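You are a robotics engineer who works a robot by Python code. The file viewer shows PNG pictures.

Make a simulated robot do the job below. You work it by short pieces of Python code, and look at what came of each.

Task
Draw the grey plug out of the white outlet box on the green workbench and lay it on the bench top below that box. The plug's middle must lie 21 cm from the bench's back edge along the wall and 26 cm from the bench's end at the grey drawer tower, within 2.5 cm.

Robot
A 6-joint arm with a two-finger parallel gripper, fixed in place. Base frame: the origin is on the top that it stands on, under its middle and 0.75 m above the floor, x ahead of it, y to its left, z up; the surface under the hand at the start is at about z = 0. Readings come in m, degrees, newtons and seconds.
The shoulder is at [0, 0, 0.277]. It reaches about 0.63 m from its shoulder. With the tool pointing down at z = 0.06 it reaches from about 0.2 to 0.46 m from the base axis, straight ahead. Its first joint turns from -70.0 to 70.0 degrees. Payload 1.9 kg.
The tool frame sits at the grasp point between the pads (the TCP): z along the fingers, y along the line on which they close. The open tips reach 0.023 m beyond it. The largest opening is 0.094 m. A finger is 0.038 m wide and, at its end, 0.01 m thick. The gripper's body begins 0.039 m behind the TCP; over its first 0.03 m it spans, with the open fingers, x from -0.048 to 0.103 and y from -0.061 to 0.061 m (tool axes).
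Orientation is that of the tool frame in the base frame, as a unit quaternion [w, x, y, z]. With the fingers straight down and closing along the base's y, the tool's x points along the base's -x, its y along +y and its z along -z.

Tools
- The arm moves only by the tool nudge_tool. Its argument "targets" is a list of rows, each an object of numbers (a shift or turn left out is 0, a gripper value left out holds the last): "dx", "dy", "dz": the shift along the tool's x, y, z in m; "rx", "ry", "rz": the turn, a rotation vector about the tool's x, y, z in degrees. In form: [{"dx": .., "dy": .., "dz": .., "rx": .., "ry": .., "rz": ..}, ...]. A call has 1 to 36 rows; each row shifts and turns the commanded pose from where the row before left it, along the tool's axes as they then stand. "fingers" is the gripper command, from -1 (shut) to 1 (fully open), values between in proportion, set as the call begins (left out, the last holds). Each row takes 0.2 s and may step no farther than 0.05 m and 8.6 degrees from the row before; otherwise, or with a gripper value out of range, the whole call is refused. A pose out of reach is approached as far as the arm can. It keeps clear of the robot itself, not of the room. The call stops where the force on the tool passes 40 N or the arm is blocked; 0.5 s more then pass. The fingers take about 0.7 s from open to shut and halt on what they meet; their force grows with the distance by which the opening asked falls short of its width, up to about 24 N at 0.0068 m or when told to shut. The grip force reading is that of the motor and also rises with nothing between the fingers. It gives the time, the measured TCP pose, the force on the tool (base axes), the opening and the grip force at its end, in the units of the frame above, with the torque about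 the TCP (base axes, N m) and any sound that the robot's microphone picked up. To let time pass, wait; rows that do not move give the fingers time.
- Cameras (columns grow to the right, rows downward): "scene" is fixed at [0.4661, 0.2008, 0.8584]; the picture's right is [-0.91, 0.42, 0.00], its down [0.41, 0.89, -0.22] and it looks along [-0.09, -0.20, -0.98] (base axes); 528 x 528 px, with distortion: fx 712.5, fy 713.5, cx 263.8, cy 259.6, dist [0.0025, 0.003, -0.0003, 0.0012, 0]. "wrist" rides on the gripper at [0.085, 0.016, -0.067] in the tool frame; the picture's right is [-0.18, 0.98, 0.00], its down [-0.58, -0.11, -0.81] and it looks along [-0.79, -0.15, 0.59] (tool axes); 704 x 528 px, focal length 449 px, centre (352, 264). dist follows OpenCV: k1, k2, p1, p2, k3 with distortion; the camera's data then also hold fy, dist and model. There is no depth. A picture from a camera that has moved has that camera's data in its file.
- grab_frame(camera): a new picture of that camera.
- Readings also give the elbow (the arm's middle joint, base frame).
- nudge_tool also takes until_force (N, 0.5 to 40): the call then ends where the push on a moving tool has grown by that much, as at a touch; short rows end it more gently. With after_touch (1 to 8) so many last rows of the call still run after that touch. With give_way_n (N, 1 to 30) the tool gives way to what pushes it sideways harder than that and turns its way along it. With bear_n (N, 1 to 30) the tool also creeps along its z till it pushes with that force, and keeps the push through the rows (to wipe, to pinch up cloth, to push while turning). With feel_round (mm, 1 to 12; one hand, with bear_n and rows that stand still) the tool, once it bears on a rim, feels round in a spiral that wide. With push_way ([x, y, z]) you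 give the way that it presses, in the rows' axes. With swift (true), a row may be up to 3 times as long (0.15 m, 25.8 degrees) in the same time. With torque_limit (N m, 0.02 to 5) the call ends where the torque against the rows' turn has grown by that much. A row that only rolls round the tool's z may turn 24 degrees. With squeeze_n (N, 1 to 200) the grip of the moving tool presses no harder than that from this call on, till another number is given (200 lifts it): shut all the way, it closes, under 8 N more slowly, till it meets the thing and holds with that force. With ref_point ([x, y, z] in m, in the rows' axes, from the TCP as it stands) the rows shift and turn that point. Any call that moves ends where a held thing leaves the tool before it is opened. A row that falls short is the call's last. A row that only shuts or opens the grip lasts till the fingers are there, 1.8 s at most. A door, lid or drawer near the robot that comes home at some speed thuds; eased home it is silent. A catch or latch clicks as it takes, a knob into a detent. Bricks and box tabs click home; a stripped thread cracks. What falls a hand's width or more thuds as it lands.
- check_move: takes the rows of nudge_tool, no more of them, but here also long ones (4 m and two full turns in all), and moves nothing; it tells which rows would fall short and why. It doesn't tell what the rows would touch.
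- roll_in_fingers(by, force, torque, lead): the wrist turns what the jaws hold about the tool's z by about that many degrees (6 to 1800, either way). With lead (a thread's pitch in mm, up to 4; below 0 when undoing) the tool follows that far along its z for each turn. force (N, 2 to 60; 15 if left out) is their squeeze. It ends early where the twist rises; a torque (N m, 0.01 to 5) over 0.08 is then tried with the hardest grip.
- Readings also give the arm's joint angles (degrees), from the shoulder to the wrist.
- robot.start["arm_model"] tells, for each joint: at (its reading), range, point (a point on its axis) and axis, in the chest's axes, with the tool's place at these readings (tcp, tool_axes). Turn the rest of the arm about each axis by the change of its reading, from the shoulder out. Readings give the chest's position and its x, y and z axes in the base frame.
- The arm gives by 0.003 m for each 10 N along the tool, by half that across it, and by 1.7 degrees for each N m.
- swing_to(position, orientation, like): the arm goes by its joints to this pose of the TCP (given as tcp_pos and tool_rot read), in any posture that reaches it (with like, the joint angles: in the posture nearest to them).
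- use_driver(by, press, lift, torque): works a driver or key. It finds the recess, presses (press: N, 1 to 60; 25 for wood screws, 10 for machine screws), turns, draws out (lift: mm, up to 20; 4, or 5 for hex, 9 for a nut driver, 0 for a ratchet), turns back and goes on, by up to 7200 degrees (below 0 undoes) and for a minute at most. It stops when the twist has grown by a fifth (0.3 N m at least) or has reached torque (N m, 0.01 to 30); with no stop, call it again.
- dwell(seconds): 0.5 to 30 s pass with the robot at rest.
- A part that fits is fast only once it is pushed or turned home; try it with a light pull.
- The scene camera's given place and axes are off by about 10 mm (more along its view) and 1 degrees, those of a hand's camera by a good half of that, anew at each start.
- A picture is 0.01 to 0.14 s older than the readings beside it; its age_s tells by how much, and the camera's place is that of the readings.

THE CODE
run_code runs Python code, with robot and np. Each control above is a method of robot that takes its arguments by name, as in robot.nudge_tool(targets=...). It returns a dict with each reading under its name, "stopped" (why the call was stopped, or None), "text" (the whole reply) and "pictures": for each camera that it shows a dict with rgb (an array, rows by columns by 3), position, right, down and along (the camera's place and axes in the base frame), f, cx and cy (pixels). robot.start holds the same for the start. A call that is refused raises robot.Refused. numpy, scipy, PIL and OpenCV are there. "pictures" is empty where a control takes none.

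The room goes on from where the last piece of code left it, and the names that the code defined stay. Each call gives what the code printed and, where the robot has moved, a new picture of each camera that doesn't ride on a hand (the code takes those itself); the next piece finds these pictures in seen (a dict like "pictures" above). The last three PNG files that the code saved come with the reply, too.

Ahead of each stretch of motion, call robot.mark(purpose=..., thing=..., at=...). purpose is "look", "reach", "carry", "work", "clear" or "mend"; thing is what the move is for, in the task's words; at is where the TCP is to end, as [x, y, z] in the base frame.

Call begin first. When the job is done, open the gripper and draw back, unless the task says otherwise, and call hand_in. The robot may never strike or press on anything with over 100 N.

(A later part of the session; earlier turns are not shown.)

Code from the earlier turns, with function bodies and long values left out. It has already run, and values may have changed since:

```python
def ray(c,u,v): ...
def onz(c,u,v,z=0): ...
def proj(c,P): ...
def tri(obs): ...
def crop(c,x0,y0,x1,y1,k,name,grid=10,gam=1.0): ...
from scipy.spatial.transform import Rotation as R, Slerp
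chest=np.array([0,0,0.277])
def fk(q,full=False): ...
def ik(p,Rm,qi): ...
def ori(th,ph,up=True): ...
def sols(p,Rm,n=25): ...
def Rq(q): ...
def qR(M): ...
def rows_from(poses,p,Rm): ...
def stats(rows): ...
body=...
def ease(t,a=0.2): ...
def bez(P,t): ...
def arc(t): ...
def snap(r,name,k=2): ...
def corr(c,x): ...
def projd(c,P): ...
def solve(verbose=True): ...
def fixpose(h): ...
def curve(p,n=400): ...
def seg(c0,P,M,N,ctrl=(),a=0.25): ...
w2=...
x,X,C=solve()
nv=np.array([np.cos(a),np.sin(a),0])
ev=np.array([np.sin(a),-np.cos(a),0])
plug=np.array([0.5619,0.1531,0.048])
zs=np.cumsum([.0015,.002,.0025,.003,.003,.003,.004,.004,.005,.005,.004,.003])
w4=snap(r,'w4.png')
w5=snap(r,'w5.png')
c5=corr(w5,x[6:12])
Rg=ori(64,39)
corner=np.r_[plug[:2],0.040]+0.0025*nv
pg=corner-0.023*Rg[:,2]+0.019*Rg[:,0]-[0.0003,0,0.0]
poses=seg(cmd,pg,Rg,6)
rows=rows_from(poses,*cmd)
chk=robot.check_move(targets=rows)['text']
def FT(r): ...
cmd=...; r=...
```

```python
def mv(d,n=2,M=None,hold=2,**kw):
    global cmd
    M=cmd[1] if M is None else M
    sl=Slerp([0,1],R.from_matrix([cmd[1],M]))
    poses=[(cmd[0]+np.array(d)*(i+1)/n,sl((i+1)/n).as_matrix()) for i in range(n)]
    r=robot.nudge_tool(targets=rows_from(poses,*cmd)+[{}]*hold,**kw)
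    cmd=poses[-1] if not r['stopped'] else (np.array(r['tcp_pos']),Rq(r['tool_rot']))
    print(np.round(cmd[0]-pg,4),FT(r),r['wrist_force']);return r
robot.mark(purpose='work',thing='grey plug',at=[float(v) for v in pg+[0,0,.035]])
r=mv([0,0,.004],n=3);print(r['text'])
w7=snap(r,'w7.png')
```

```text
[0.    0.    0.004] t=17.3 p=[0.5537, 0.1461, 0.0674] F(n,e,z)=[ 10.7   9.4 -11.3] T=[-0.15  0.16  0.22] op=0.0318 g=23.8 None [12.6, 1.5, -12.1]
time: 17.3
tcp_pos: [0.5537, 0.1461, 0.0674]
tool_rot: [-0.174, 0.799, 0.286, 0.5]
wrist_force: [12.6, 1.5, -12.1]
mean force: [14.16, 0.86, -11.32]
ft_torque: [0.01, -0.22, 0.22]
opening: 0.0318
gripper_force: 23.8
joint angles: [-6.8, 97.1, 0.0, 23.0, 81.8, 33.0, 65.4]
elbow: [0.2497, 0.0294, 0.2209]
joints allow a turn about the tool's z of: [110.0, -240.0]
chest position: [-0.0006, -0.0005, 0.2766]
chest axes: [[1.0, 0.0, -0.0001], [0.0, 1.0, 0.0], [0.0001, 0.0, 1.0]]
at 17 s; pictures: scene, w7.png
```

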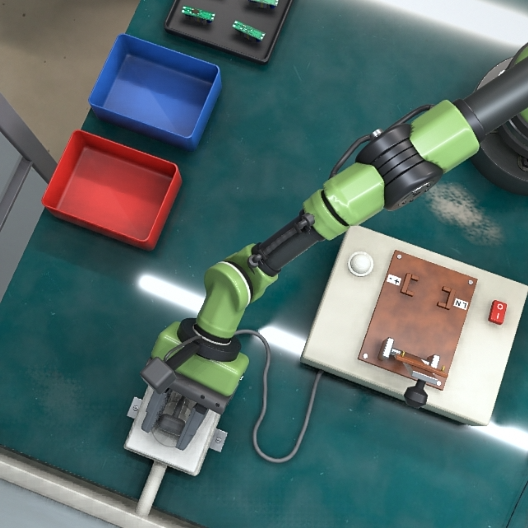

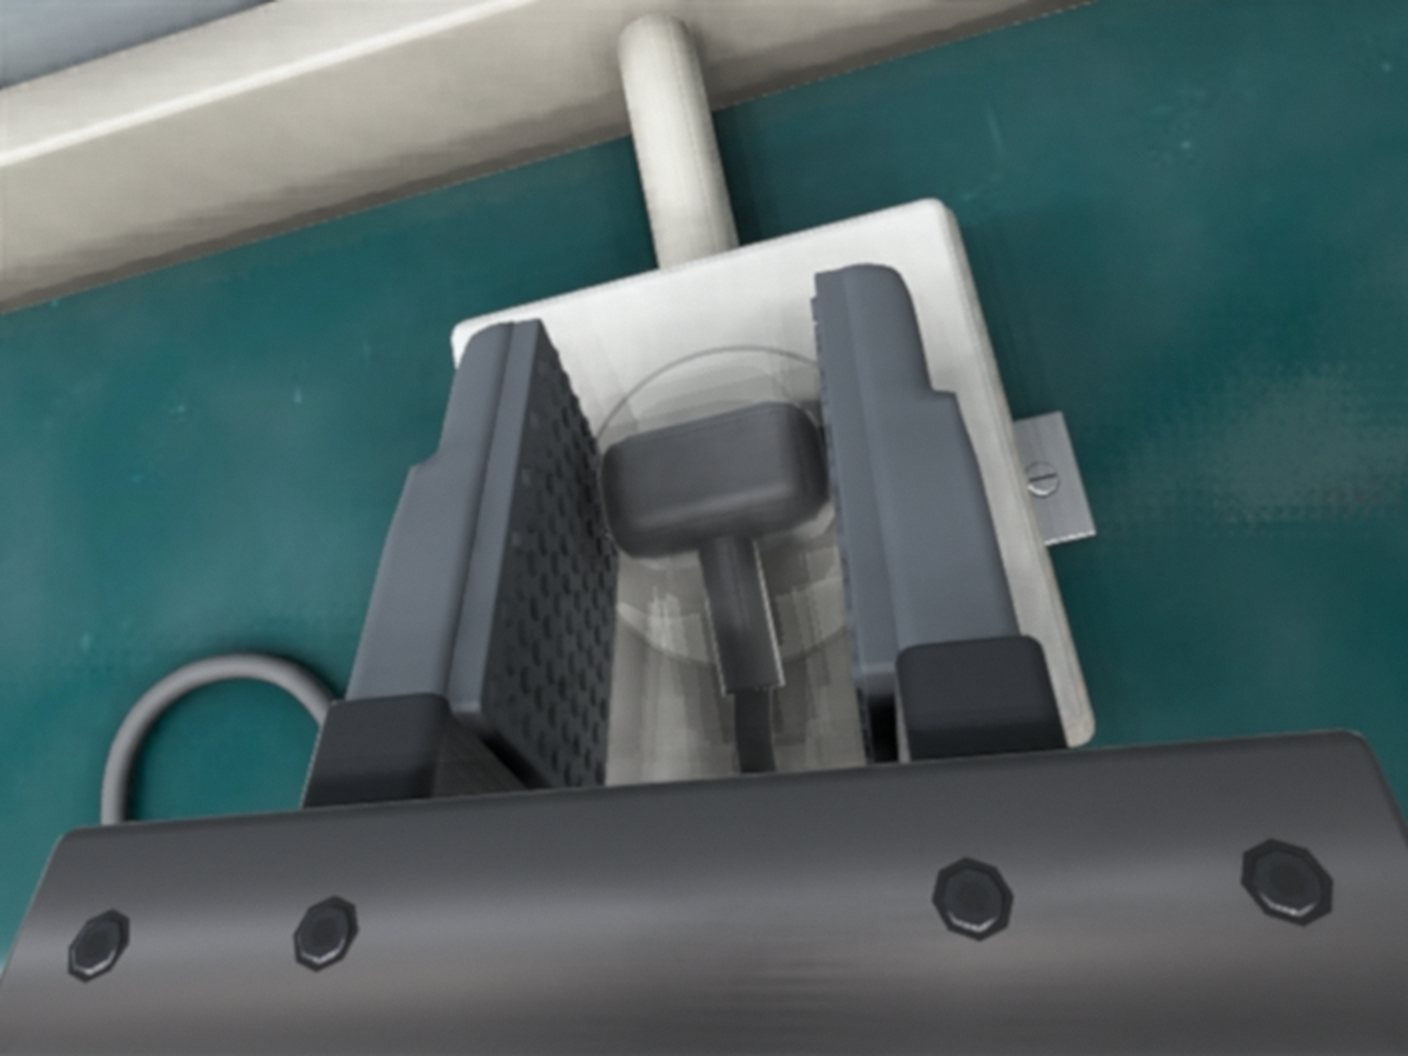

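```python
r=mv([.0026,0.0002,.0045],n=3);print(r['text'])
w8=snap(r,'w8.png')
```

```text
[0.0026 0.0002 0.0085] t=18.4 p=[0.5543, 0.1462, 0.0678] F(n,e,z)=[  0.6   3.  -17.2] T=[-0.06 -0.11  0.27] op=0.0313 g=23.1 None [2.0, -2.3, -17.3]
time: 18.4
tcp_pos: [0.5543, 0.1462, 0.0678]
tool_rot: [-0.175, 0.802, 0.288, 0.493]
wrist_force: [2.0, -2.3, -17.3]
mean force: [2.51, -1.74, -17.17]
ft_torque: [-0.12, 0.04, 0.27]
opening: 0.0313
gripper_force: 23.1
joint angles: [-6.9, 97.8, 0.0, 20.4, 76.7, 33.0, 70.9]
elbow: [0.2522, 0.0286, 0.2176]
joints allow a turn about the tool's z of: [100.0, -260.0]
chest position: [-0.0006, -0.0005, 0.2766]
chest axes: [[1.0, 0.0, -0.0002], [0.0, 1.0, -0.0001], [0.0002, 0.0001, 1.0]]
at 18 s; pictures: scene, w8.png
```

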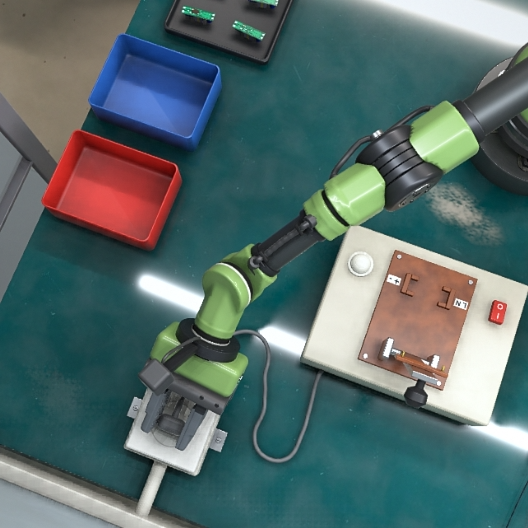

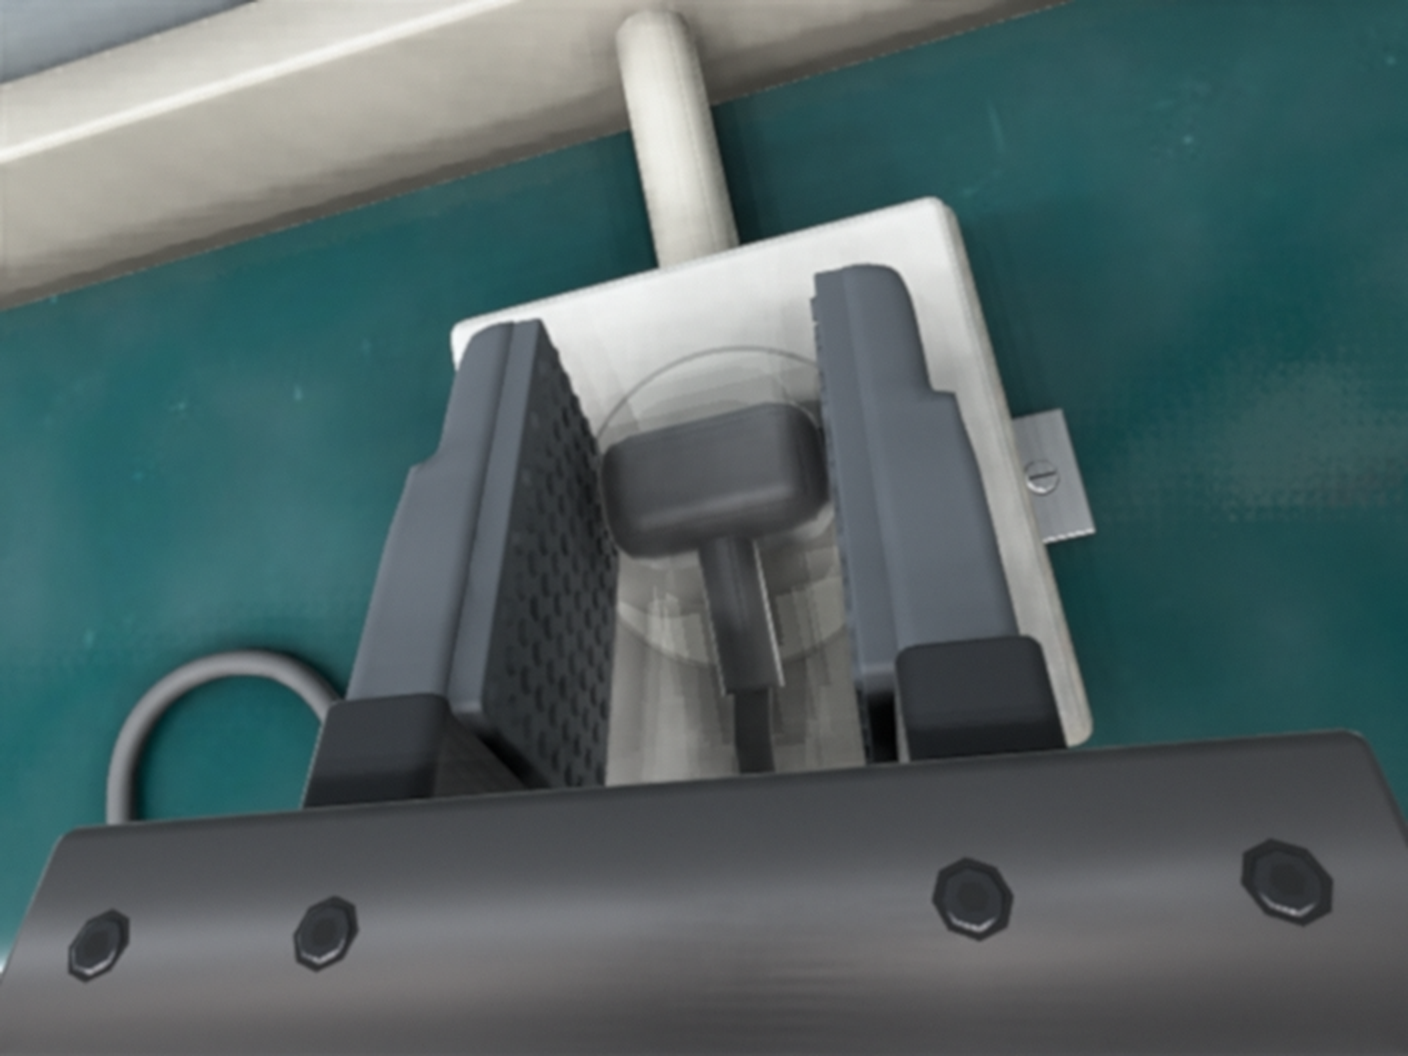

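```python
Rz=lambda d:R.from_rotvec([0,0,np.radians(d)]).as_matrix()
r=mv([.0012,-0.0005,.003],n=3,M=Rz(0.6)@cmd[1]);print(r['text'])
w9=snap(r,'w9.png')
```

```text
[ 0.0038 -0.0003  0.0115] t=19.6 p=[0.5561, 0.1463, 0.0761] F(n,e,z)=[-5.2 -3.8 -8.9] T=[ 0.12 -0.23  0.21] op=0.0311 g=22.3 None [-7.0, -1.3, -8.3]
time: 19.6
tcp_pos: [0.5561, 0.1463, 0.0761]
tool_rot: [-0.178, 0.8, 0.291, 0.493]
wrist_force: [-7.0, -1.3, -8.3]
mean force: [-6.36, -0.98, -8.86]
ft_torque: [-0.08, 0.25, 0.21]
opening: 0.0311
gripper_force: 22.3
joint angles: [-6.6, 97.6, 0.0, 18.6, 72.4, 34.6, 74.6]
elbow: [0.25, 0.0298, 0.22]
joints allow a turn about the tool's z of: [100.0, -260.0]
chest position: [-0.0006, -0.0005, 0.2766]
chest axes: [[1.0, 0.0, -0.0001], [0.0, 1.0, 0.0], [0.0001, 0.0, 1.0]]
at 20 s; pictures: scene, w9.png
```

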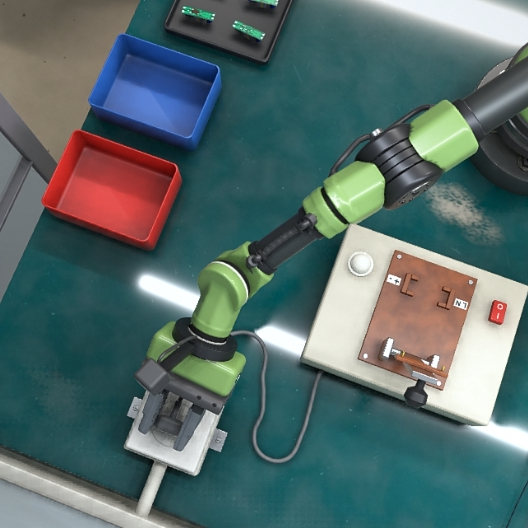

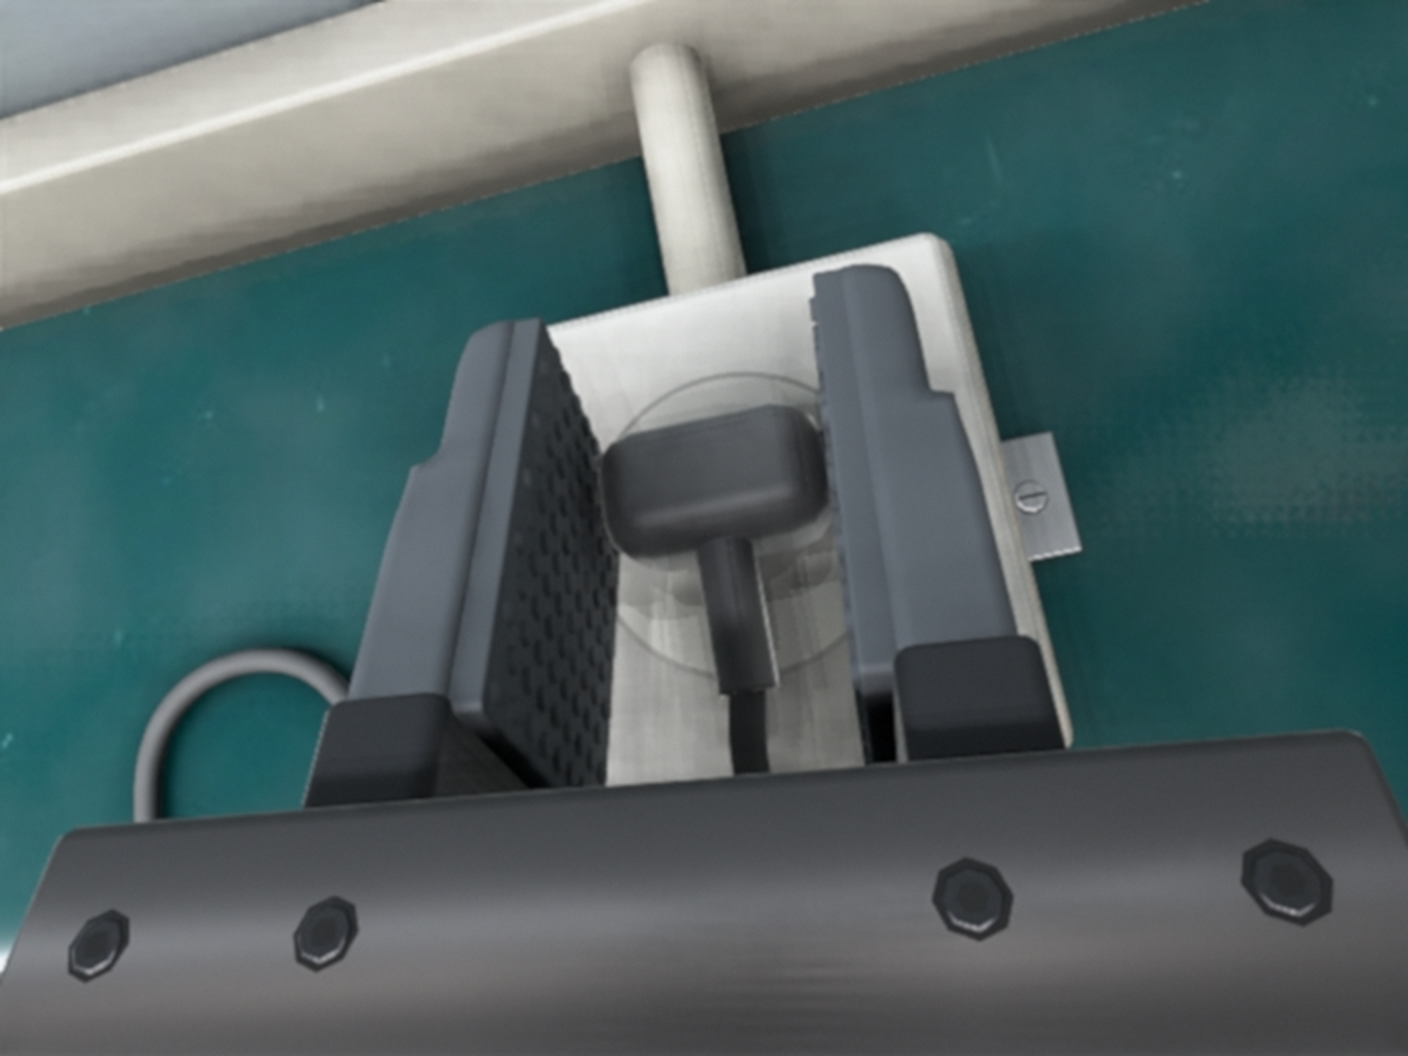

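```python
c0=cmd
steps=[(-.0007,.002,.2),(-.0014,.0045,.6),(-.002,.0075,1.1),(-.0022,.011,1.7),(-.0024,.015,2.3),(-.0026,.020,2.8),(-.003,.025,3),(-.0035,.029,3),(-.004,.031,3)]
poses=[(c0[0]+[dx,0,dz],Rz(a_)@c0[1]) for dx,dz,a_ in steps]
print([round(float(np.linalg.norm(P-.167*M[:,2]-chest)),4) for P,M in poses])
robot.mark(purpose='work',thing='grey plug',at=[float(v) for v in poses[-1][0]])
r=robot.nudge_tool(targets=rows_from(poses,*cmd));print(r['text'])
cmd=poses[-1] if not r['stopped'] else (np.array(r['tcp_pos']),Rq(r['tool_rot']))
w10=snap(r,'w10.png');fixpose(w10)
crop(w10,250,160,470,390,6,'a.png',gam=.7)
```

```text
[0.4612, 0.4604, 0.4598, 0.4596, 0.4593, 0.4587, 0.4575, 0.4561, 0.4552]
time: 21.7
tcp_pos: [0.5548, 0.1471, 0.1103]
tool_rot: [-0.19, 0.789, 0.308, 0.496]
wrist_force: [-0.8, 0.0, -1.2]
ft_torque: [0.01, -0.02, 0.0]
opening: 0.0309
gripper_force: 22.0
joint angles: [-5.9, 87.9, 0.0, 32.0, 78.3, 37.5, 64.4]
elbow: [0.2585, 0.0272, 0.2609]
joints allow a turn about the tool's z of: [110.0, -240.0]
chest position: [-0.0006, -0.0005, 0.2766]
chest axes: [[1.0, 0.0, 0.0], [0.0, 1.0, 0.0], [0.0, 0.0, 1.0]]
heard: pop
[0.5534 0.146  0.1083] [0.5548 0.1471 0.1103]
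at 22 s; pictures: scene, w10.png, a.png
```

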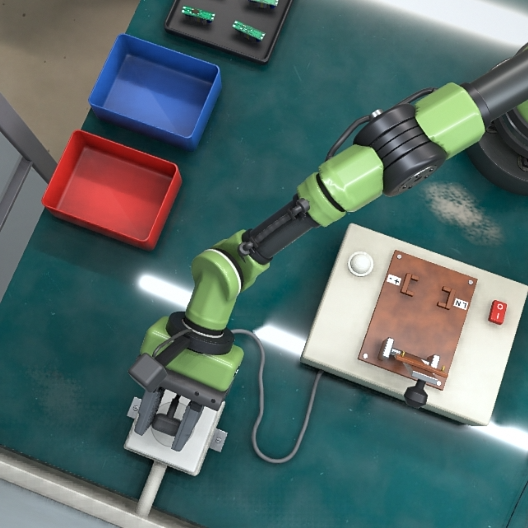

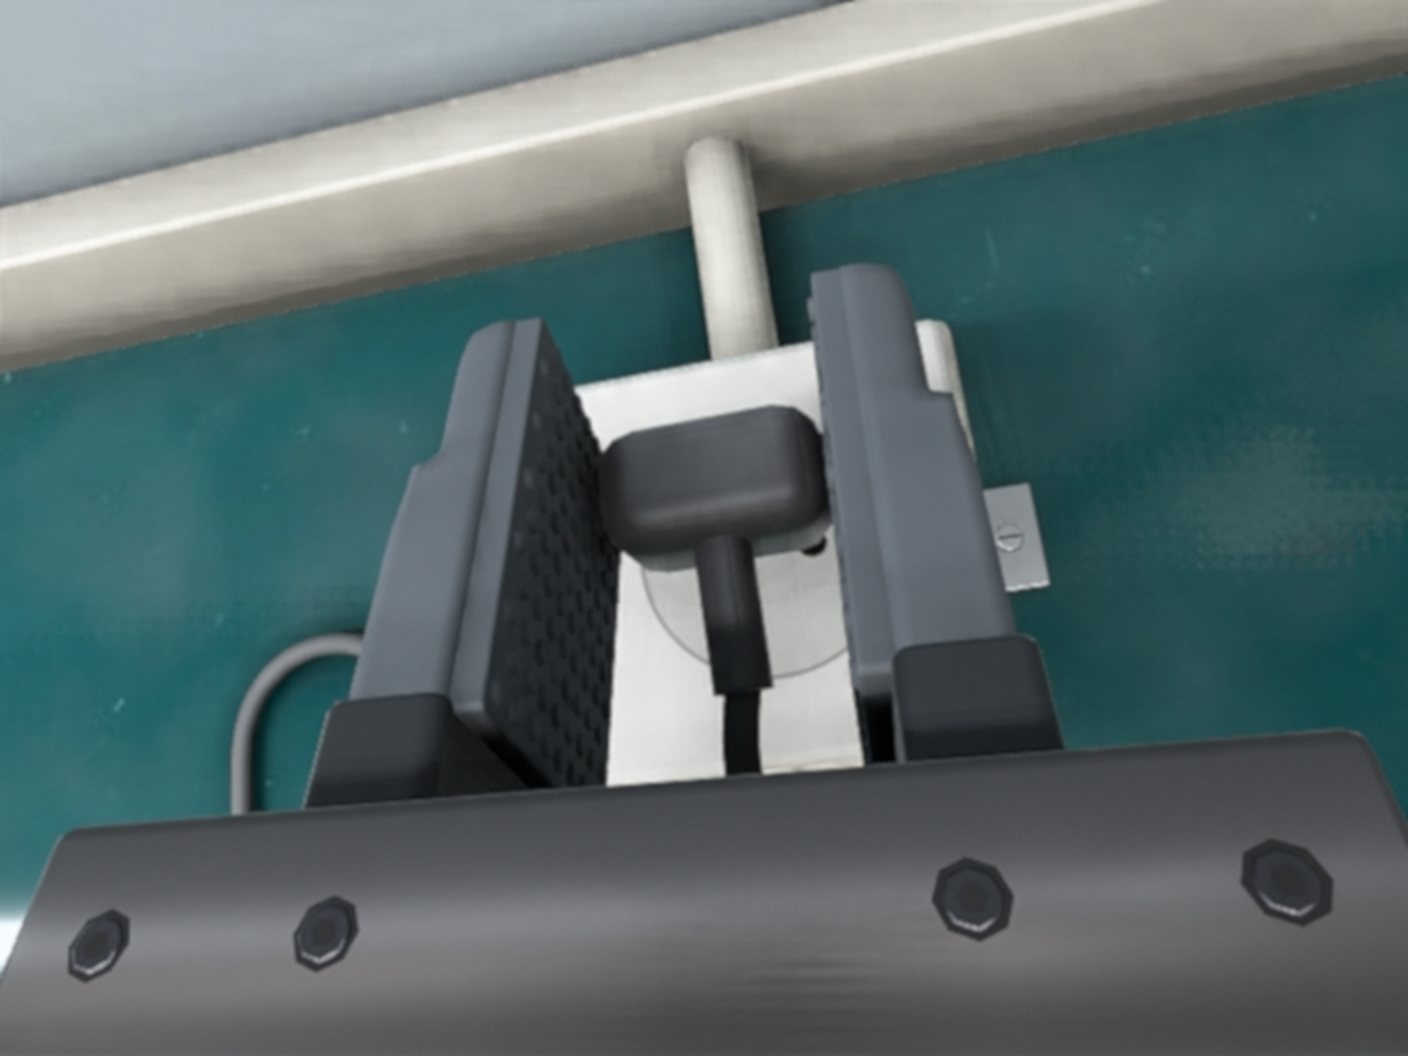

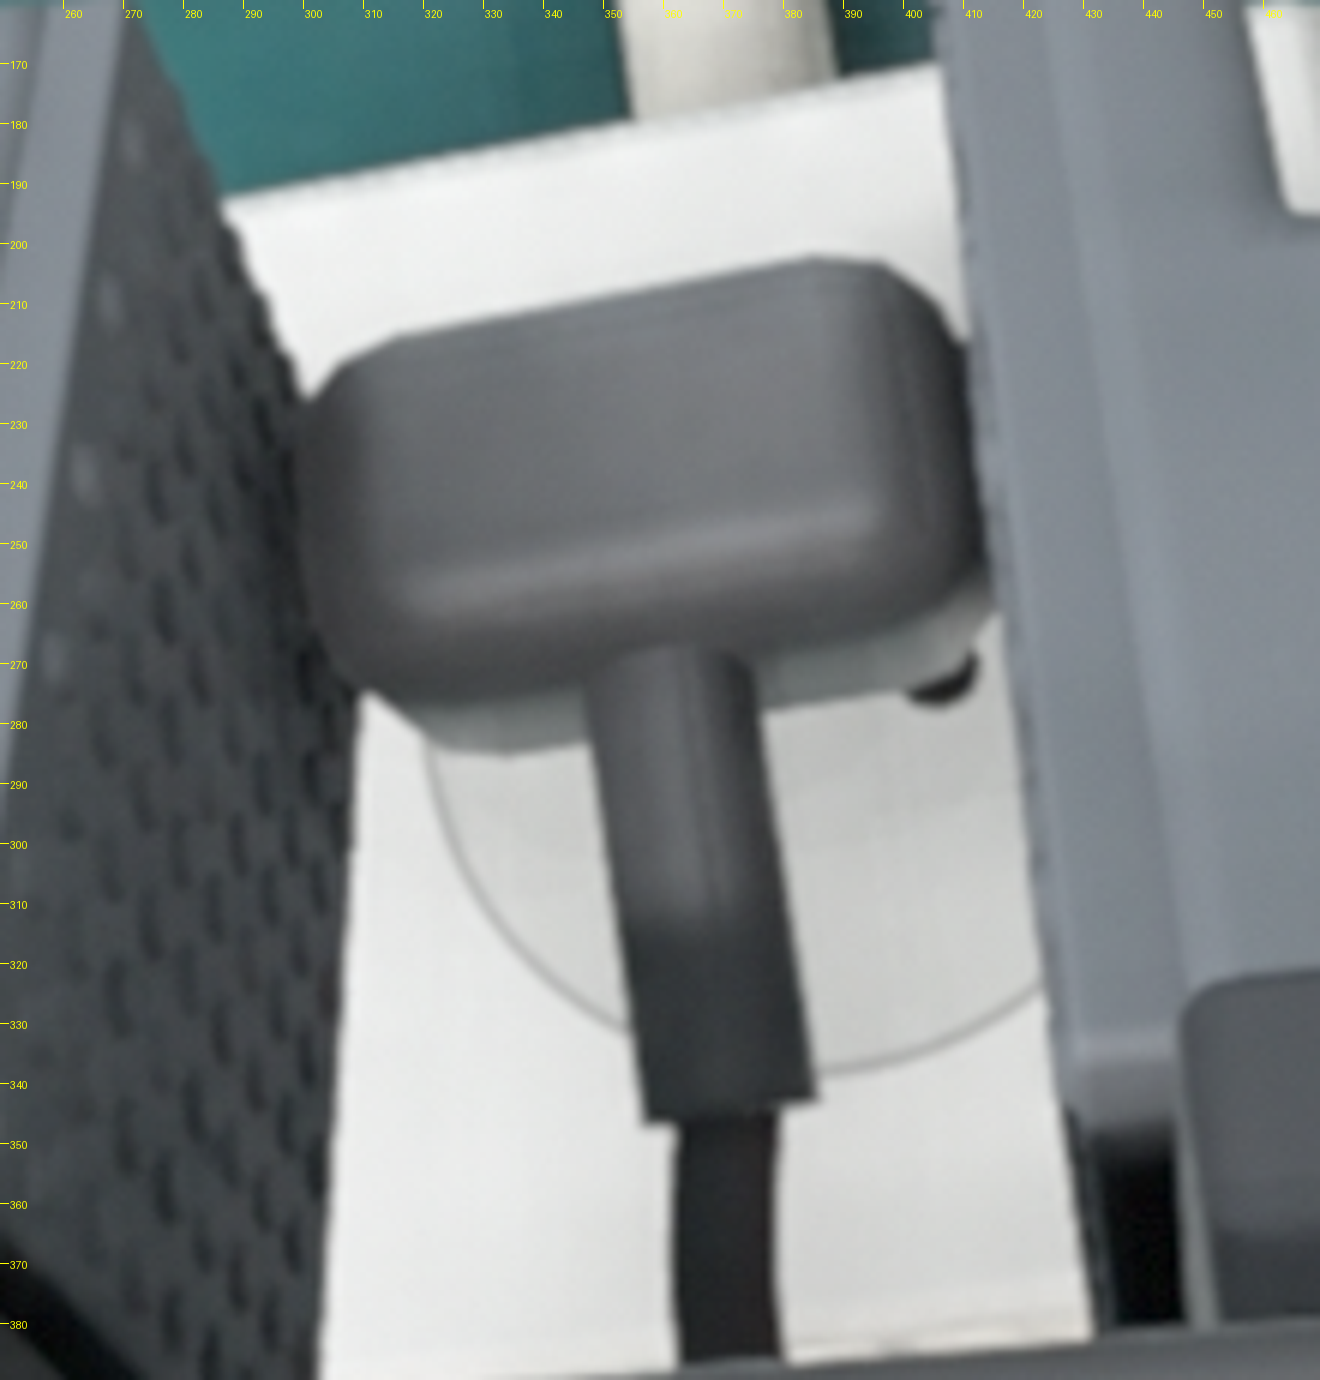

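```python
pc_t=ori(64,39).T@(np.array([0.5619,0.1531,0.048])-np.array([0.5542,0.1463,0.0676]));print('plug in tool',pc_t)
up_t=ori(64,39).T@[0,0,1.]
tgt=nv*(x[13]-0.21)+ev*(x[14]-0.26);print('target',tgt)
def at(Pc,M): return (np.array(Pc)-M@pc_t,M)
Rp=ori(17,28);fw=np.array([np.cos(np.radians(28)),np.sin(np.radians(28)),0])
Pend=tgt+0.002*fw+[0,0,0.0115]
Ptouch=Pend-0.006*fw+[0,0,0.0105]
Pabove=Ptouch+[0,0,0.012]
for P in(Pabove,Ptouch,Pend):
    p_,M=at(P,Rp);print(p_,np.linalg.norm(p_-.167*M[:,2]-chest))
Pc0=cmd[0]+cmd[1]@pc_t
N=14;sl=Slerp([0,1],R.from_matrix([cmd[1],Rp]));poses=[]
for t in ease(np.arange(1,N+1)/N,0.25):
    t=min(1,float(t))
    P=bez([Pc0,Pc0-0.06*nv+[0,0,.008],np.r_[Pabove[:2],0.085],Pabove],t);M=sl(t).as_matrix()
    poses.append(at(P,M))
    K=np.vstack([poses[-1][0]+body[:12]@M.T,P-0.03*(M@up_t)])
    over=[k[2] for k in K if (k-plug)@nv>-0.05 and abs((k-plug)@ev)<0.06]
    print(P,round(float(np.linalg.norm(poses[-1][0]-.167*M[:,2]-chest)),4),'lowest over box',round(min(over),3) if over else None)
rows=rows_from(poses,*cmd);print(stats(rows))
print(robot.check_move(targets=rows+rows_from([at(Ptouch,Rp),at(Pend,Rp)],*poses[-1]))['text'])
```

```text
plug in tool [-0.0131 -0.0004  0.0178]
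target [0.4802 0.0717 0.    ]
[0.4834 0.0729 0.0549] 0.44747136494477596
[0.4834 0.0729 0.0429] 0.44930256253013195
[0.4887 0.0757 0.0324] 0.4566487827844189
[0.5591 0.1523 0.0904] 0.4535 lowest over box 0.06
[0.5539 0.1472 0.0912] 0.4486 lowest over box 0.061
[0.5453 0.1386 0.092 ] 0.4412 lowest over box 0.062
[0.534  0.1274 0.0921] 0.4328 lowest over box 0.063
[0.5228 0.1161 0.0909] 0.426 lowest over box 0.113
[0.5123 0.1057 0.0883] 0.4213 lowest over box 0.109
[0.5028 0.0961 0.0842] 0.4188 lowest over box 0.103
[0.4944 0.0877 0.0784] 0.4186 lowest over box 0.194
[0.4874 0.0806 0.071 ] 0.4208 lowest over box 0.181
[0.482  0.0752 0.0617] 0.4256 lowest over box 0.166
[0.4785 0.0716 0.0511] 0.433 lowest over box 0.149
[0.4771 0.0702 0.042 ] 0.4403 lowest over box 0.135
[0.4767 0.0698 0.0361] 0.4456 lowest over box 0.125
[0.4767 0.0698 0.034 ] 0.4475 lowest over box 0.122
(np.float64(0.014448822450887846), np.float64(4.675461390494103))
every row is in reach
at 22 s; pictures: scene
```

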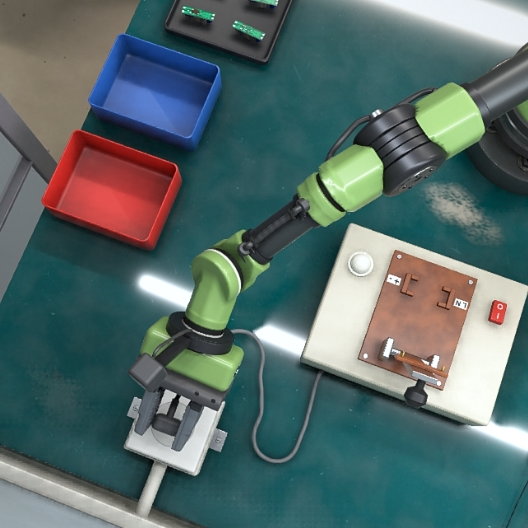

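```python
robot.mark(purpose='carry',thing='grey plug',at=[float(v) for v in at(Pend,Rp)[0]])
r=robot.nudge_tool(targets=rows);print(r['text'])
cmd=poses[-1] if not r['stopped'] else (np.array(r['tcp_pos']),Rq(r['tool_rot']))
w11=snap(r,'w11.png');fixpose(w11)
c=corr(w11,x[6:12]);print(projd(c,tgt),projd(c,Pabove))
```

```text
time: 25.1
tcp_pos: [0.4849, 0.0717, 0.0555]
tool_rot: [-0.034, 0.96, 0.239, 0.144]
wrist_force: [-0.1, 0.2, -0.8]
ft_torque: [-0.01, -0.02, 0.0]
opening: 0.0311
gripper_force: 21.6
joint angles: [-6.4, 79.7, 0.0, 41.4, -4.5, 50.4, 139.7]
elbow: [0.2571, 0.0261, 0.2992]
joints allow a turn about the tool's z of: [30.0, -310.0]
chest position: [-0.0006, -0.0005, 0.2766]
chest axes: [[1.0, 0.0, 0.0], [0.0, 1.0, 0.0], [0.0, 0.0, 1.0]]
[0.4835 0.0713 0.0558] [0.4849 0.0717 0.0555]
[356.4242 176.2582] [353.9858 241.1786]
at 25 s; pictures: scene, w11.png
```

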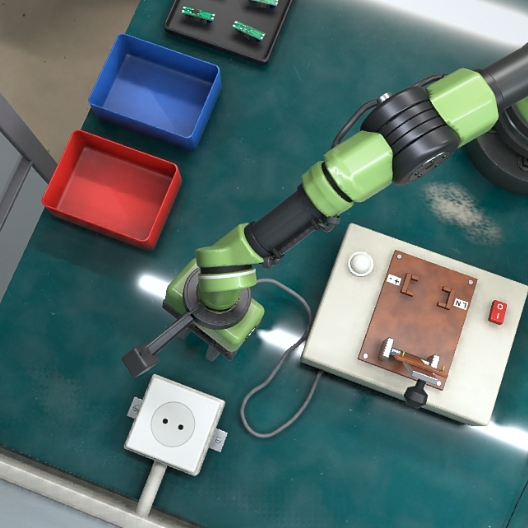

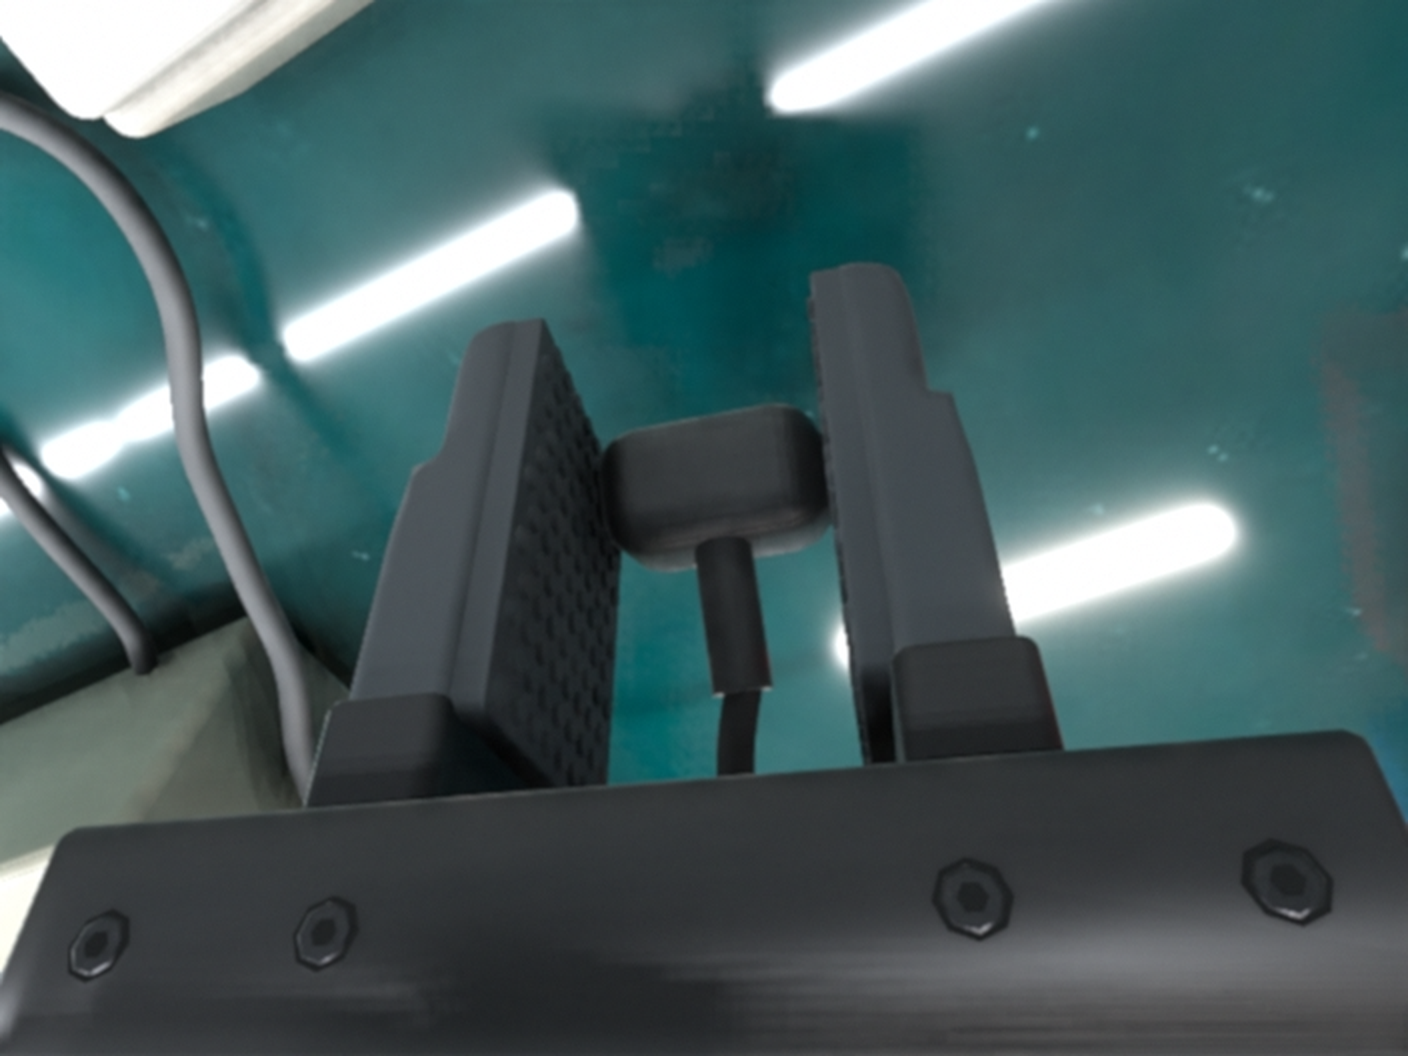

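```python
off=np.array([-0.0005,0.0012,-0.0006])
path=[Pabove+(Ptouch-Pabove)*t for t in(.3,.7,1)]+[Ptouch+[0,0,-.0035]+.0028*fw,Ptouch+[0,0,-.007]+.0048*fw,Pend]
poses=[at(P+off,Rp) for P in path]
robot.mark(purpose='carry',thing='grey plug',at=[float(v) for v in poses[-1][0]])
r=robot.nudge_tool(targets=rows_from(poses,*cmd),squeeze_n=9,until_force=6);print(r['text'])
cmd=poses[-1] if not r['stopped'] else (np.array(r['tcp_pos']),Rq(r['tool_rot']))
w12=snap(r,'w12.png');fixpose(w12)
```

```text
time: 27.2
tcp_pos: [0.4883, 0.0753, 0.0357]
tool_rot: [-0.034, 0.96, 0.239, 0.144]
wrist_force: [-0.5, -0.7, 0.3]
ft_torque: [0.03, -0.02, 0.0]
opening: 0.0306
gripper_force: 9.3
joint angles: [-6.8, 85.5, 0.0, 33.7, -5.6, 52.5, 140.0]
elbow: [0.2588, 0.0303, 0.2737]
joints allow a turn about the tool's z of: [30.0, -310.0]
chest position: [-0.0006, -0.0005, 0.2766]
chest axes: [[1.0, 0.0, 0.0], [0.0, 1.0, 0.0], [0.0, 0.0, 1.0]]
stopped in row 6: the force on the tool changed by as much as was asked; the commanded pose now lies on the row's line, as far along as the tool got
[0.4871 0.0752 0.0349] [0.4883 0.0753 0.0357]
at 27 s; pictures: scene, w12.png
```

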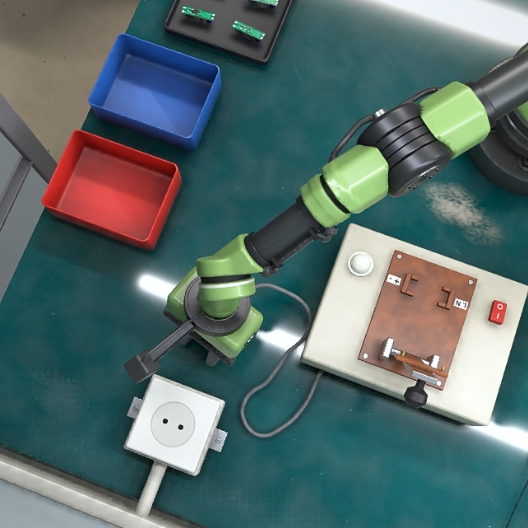

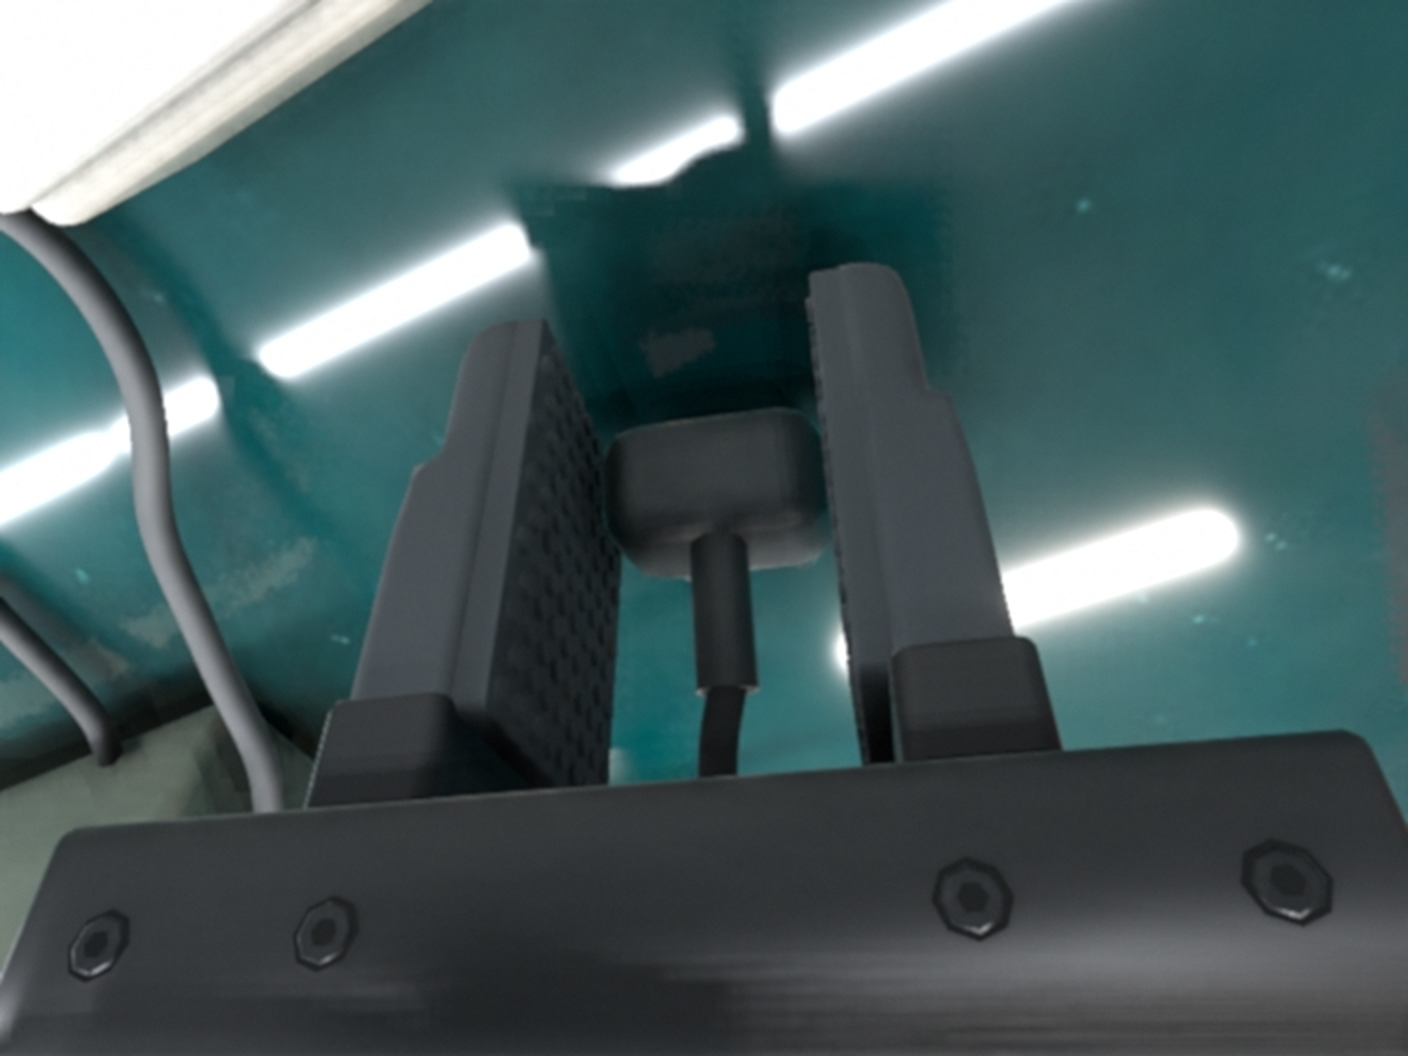

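```python
cmd=(np.array([0.4876,0.0753,0.035]),Rp)
robot.mark(purpose='clear',thing='grey plug',at=[float(v) for v in cmd[0]])
r=robot.nudge_tool(targets=[{},{}],fingers=0.25);print(r['text'])
w13=snap(r,'w13.png');fixpose(w13)
c=corr(w13,x[6:12]);print(projd(c,tgt+[0,0,.01]))
```

```text
time: 28.0
tcp_pos: [0.4884, 0.0753, 0.0358]
tool_rot: [-0.034, 0.96, 0.239, 0.144]
wrist_force: [-0.7, 0.7, 0.2]
mean force: [0.23, 0.24, 0.18]
ft_torque: [0.04, 0.03, 0.0]
opening: 0.0585
gripper_force: 0.0
joint angles: [-6.8, 85.5, 0.0, 33.7, -5.6, 52.5, 140.0]
elbow: [0.2588, 0.0303, 0.2737]
joints allow a turn about the tool's z of: [30.0, -310.0]
chest position: [-0.0006, -0.0005, 0.2766]
chest axes: [[1.0, 0.0, 0.0], [0.0, 1.0, 0.0], [0.0, 0.0, 1.0]]
[0.4871 0.0752 0.0351] [0.4884 0.0753 0.0358]
[360.694 237.231]
at 28 s; pictures: scene, w13.png
```

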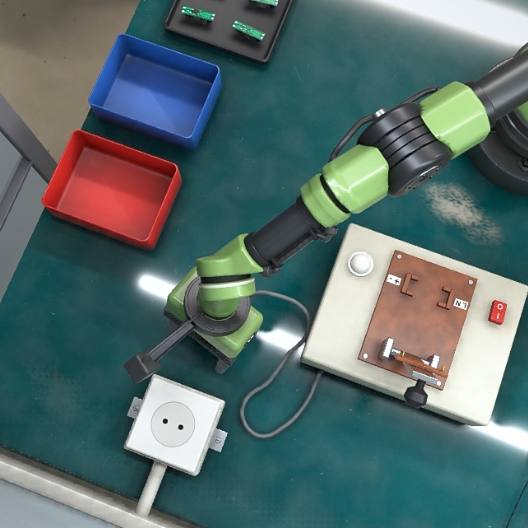

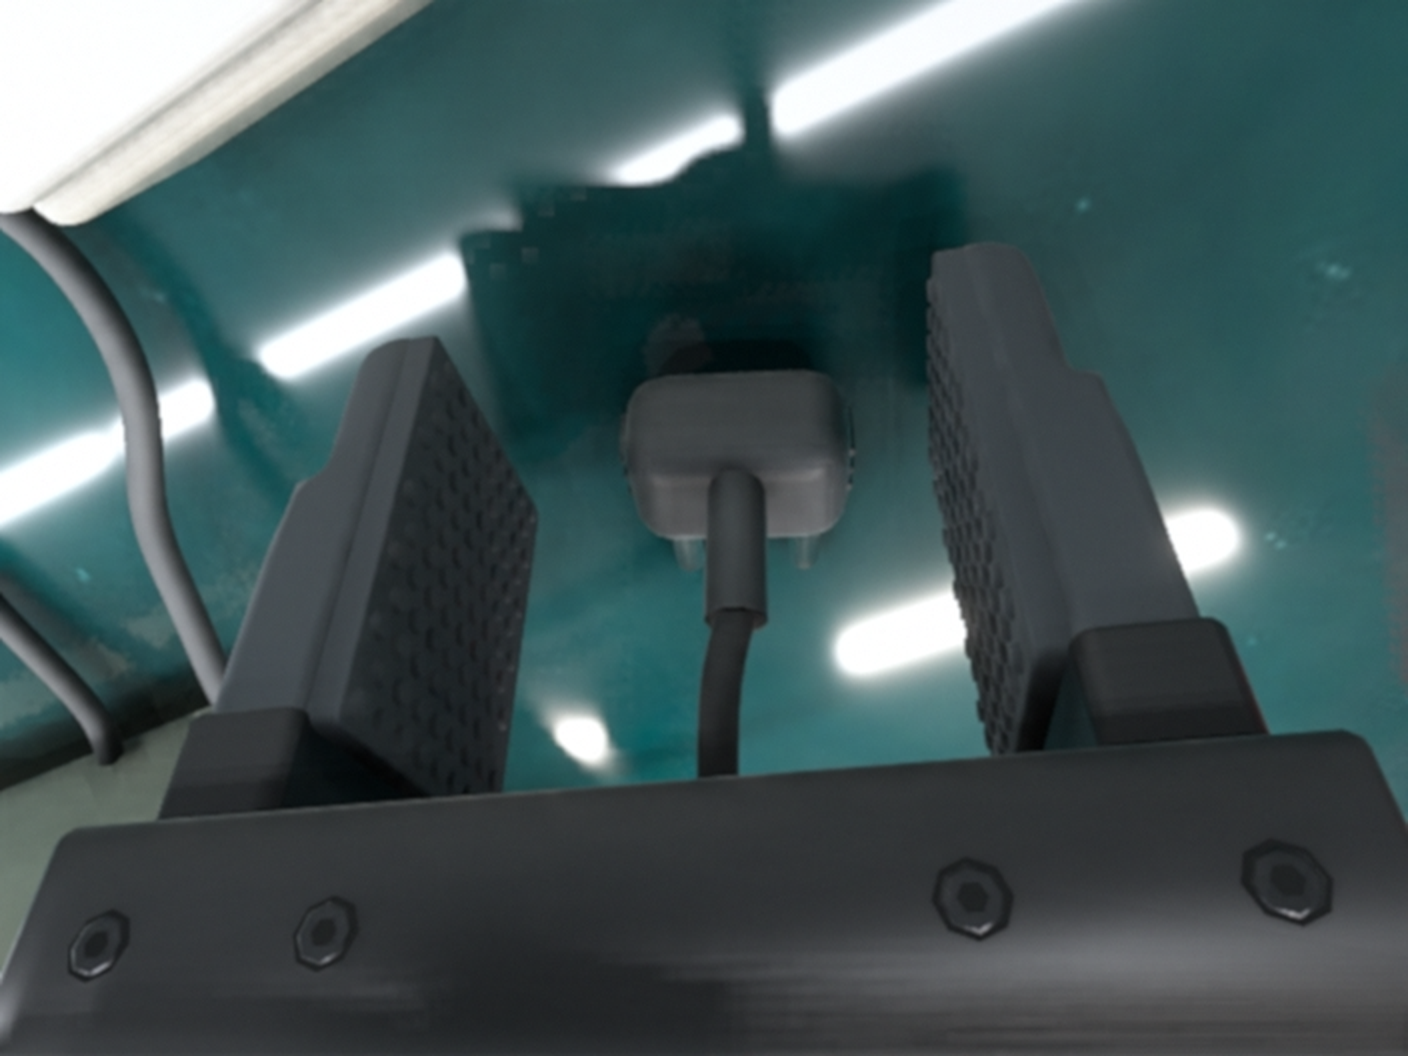

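```python
Pf=np.array([0.465,0.005,0.175]);Mf=ori(24,28)
poses=seg(cmd,Pf,Mf,11,ctrl=[cmd[0]+[0.004,0.002,.07],cmd[0]+[0,0,.125]])
rows=rows_from(poses,*cmd);print(stats(rows))
chk=robot.check_move(targets=rows)['text'];print(chk)
if chk.startswith('every row'):
    robot.mark(purpose='clear',thing='grey plug',at=[float(v) for v in Pf])
    r=robot.nudge_tool(targets=rows,fingers=1);print(r['text']);cmd=poses[-1]
    w14=snap(r,'w14.png');fixpose(w14)
    s14=robot.grab_frame(camera='scene')['pictures']['scene']
    crop(s14,110,260,330,480,6,'a.png')
```

```text
(np.float64(0.022090623594833804), np.float64(0.8484848484848523))
every row is in reach
time: 30.6
tcp_pos: [0.4649, 0.0072, 0.1768]
tool_rot: [-0.047, 0.95, 0.236, 0.2]
wrist_force: [-0.2, 0.9, -0.4]
ft_torque: [0.03, -0.01, 0.03]
opening: 0.0936
gripper_force: 0.1
joint angles: [3.4, 53.0, 0.0, 68.0, 6.6, 46.3, 124.2]
elbow: [0.218, -0.0152, 0.4114]
joints allow a turn about the tool's z of: [50.0, -290.0]
chest position: [-0.0006, -0.0005, 0.2766]
chest axes: [[1.0, 0.0, 0.0], [0.0, 1.0, 0.0], [0.0, 0.0, 1.0]]
[0.4655 0.007  0.175 ] [0.4649 0.0072 0.1768]
at 31 s; pictures: scene, w14.png, a.png
```

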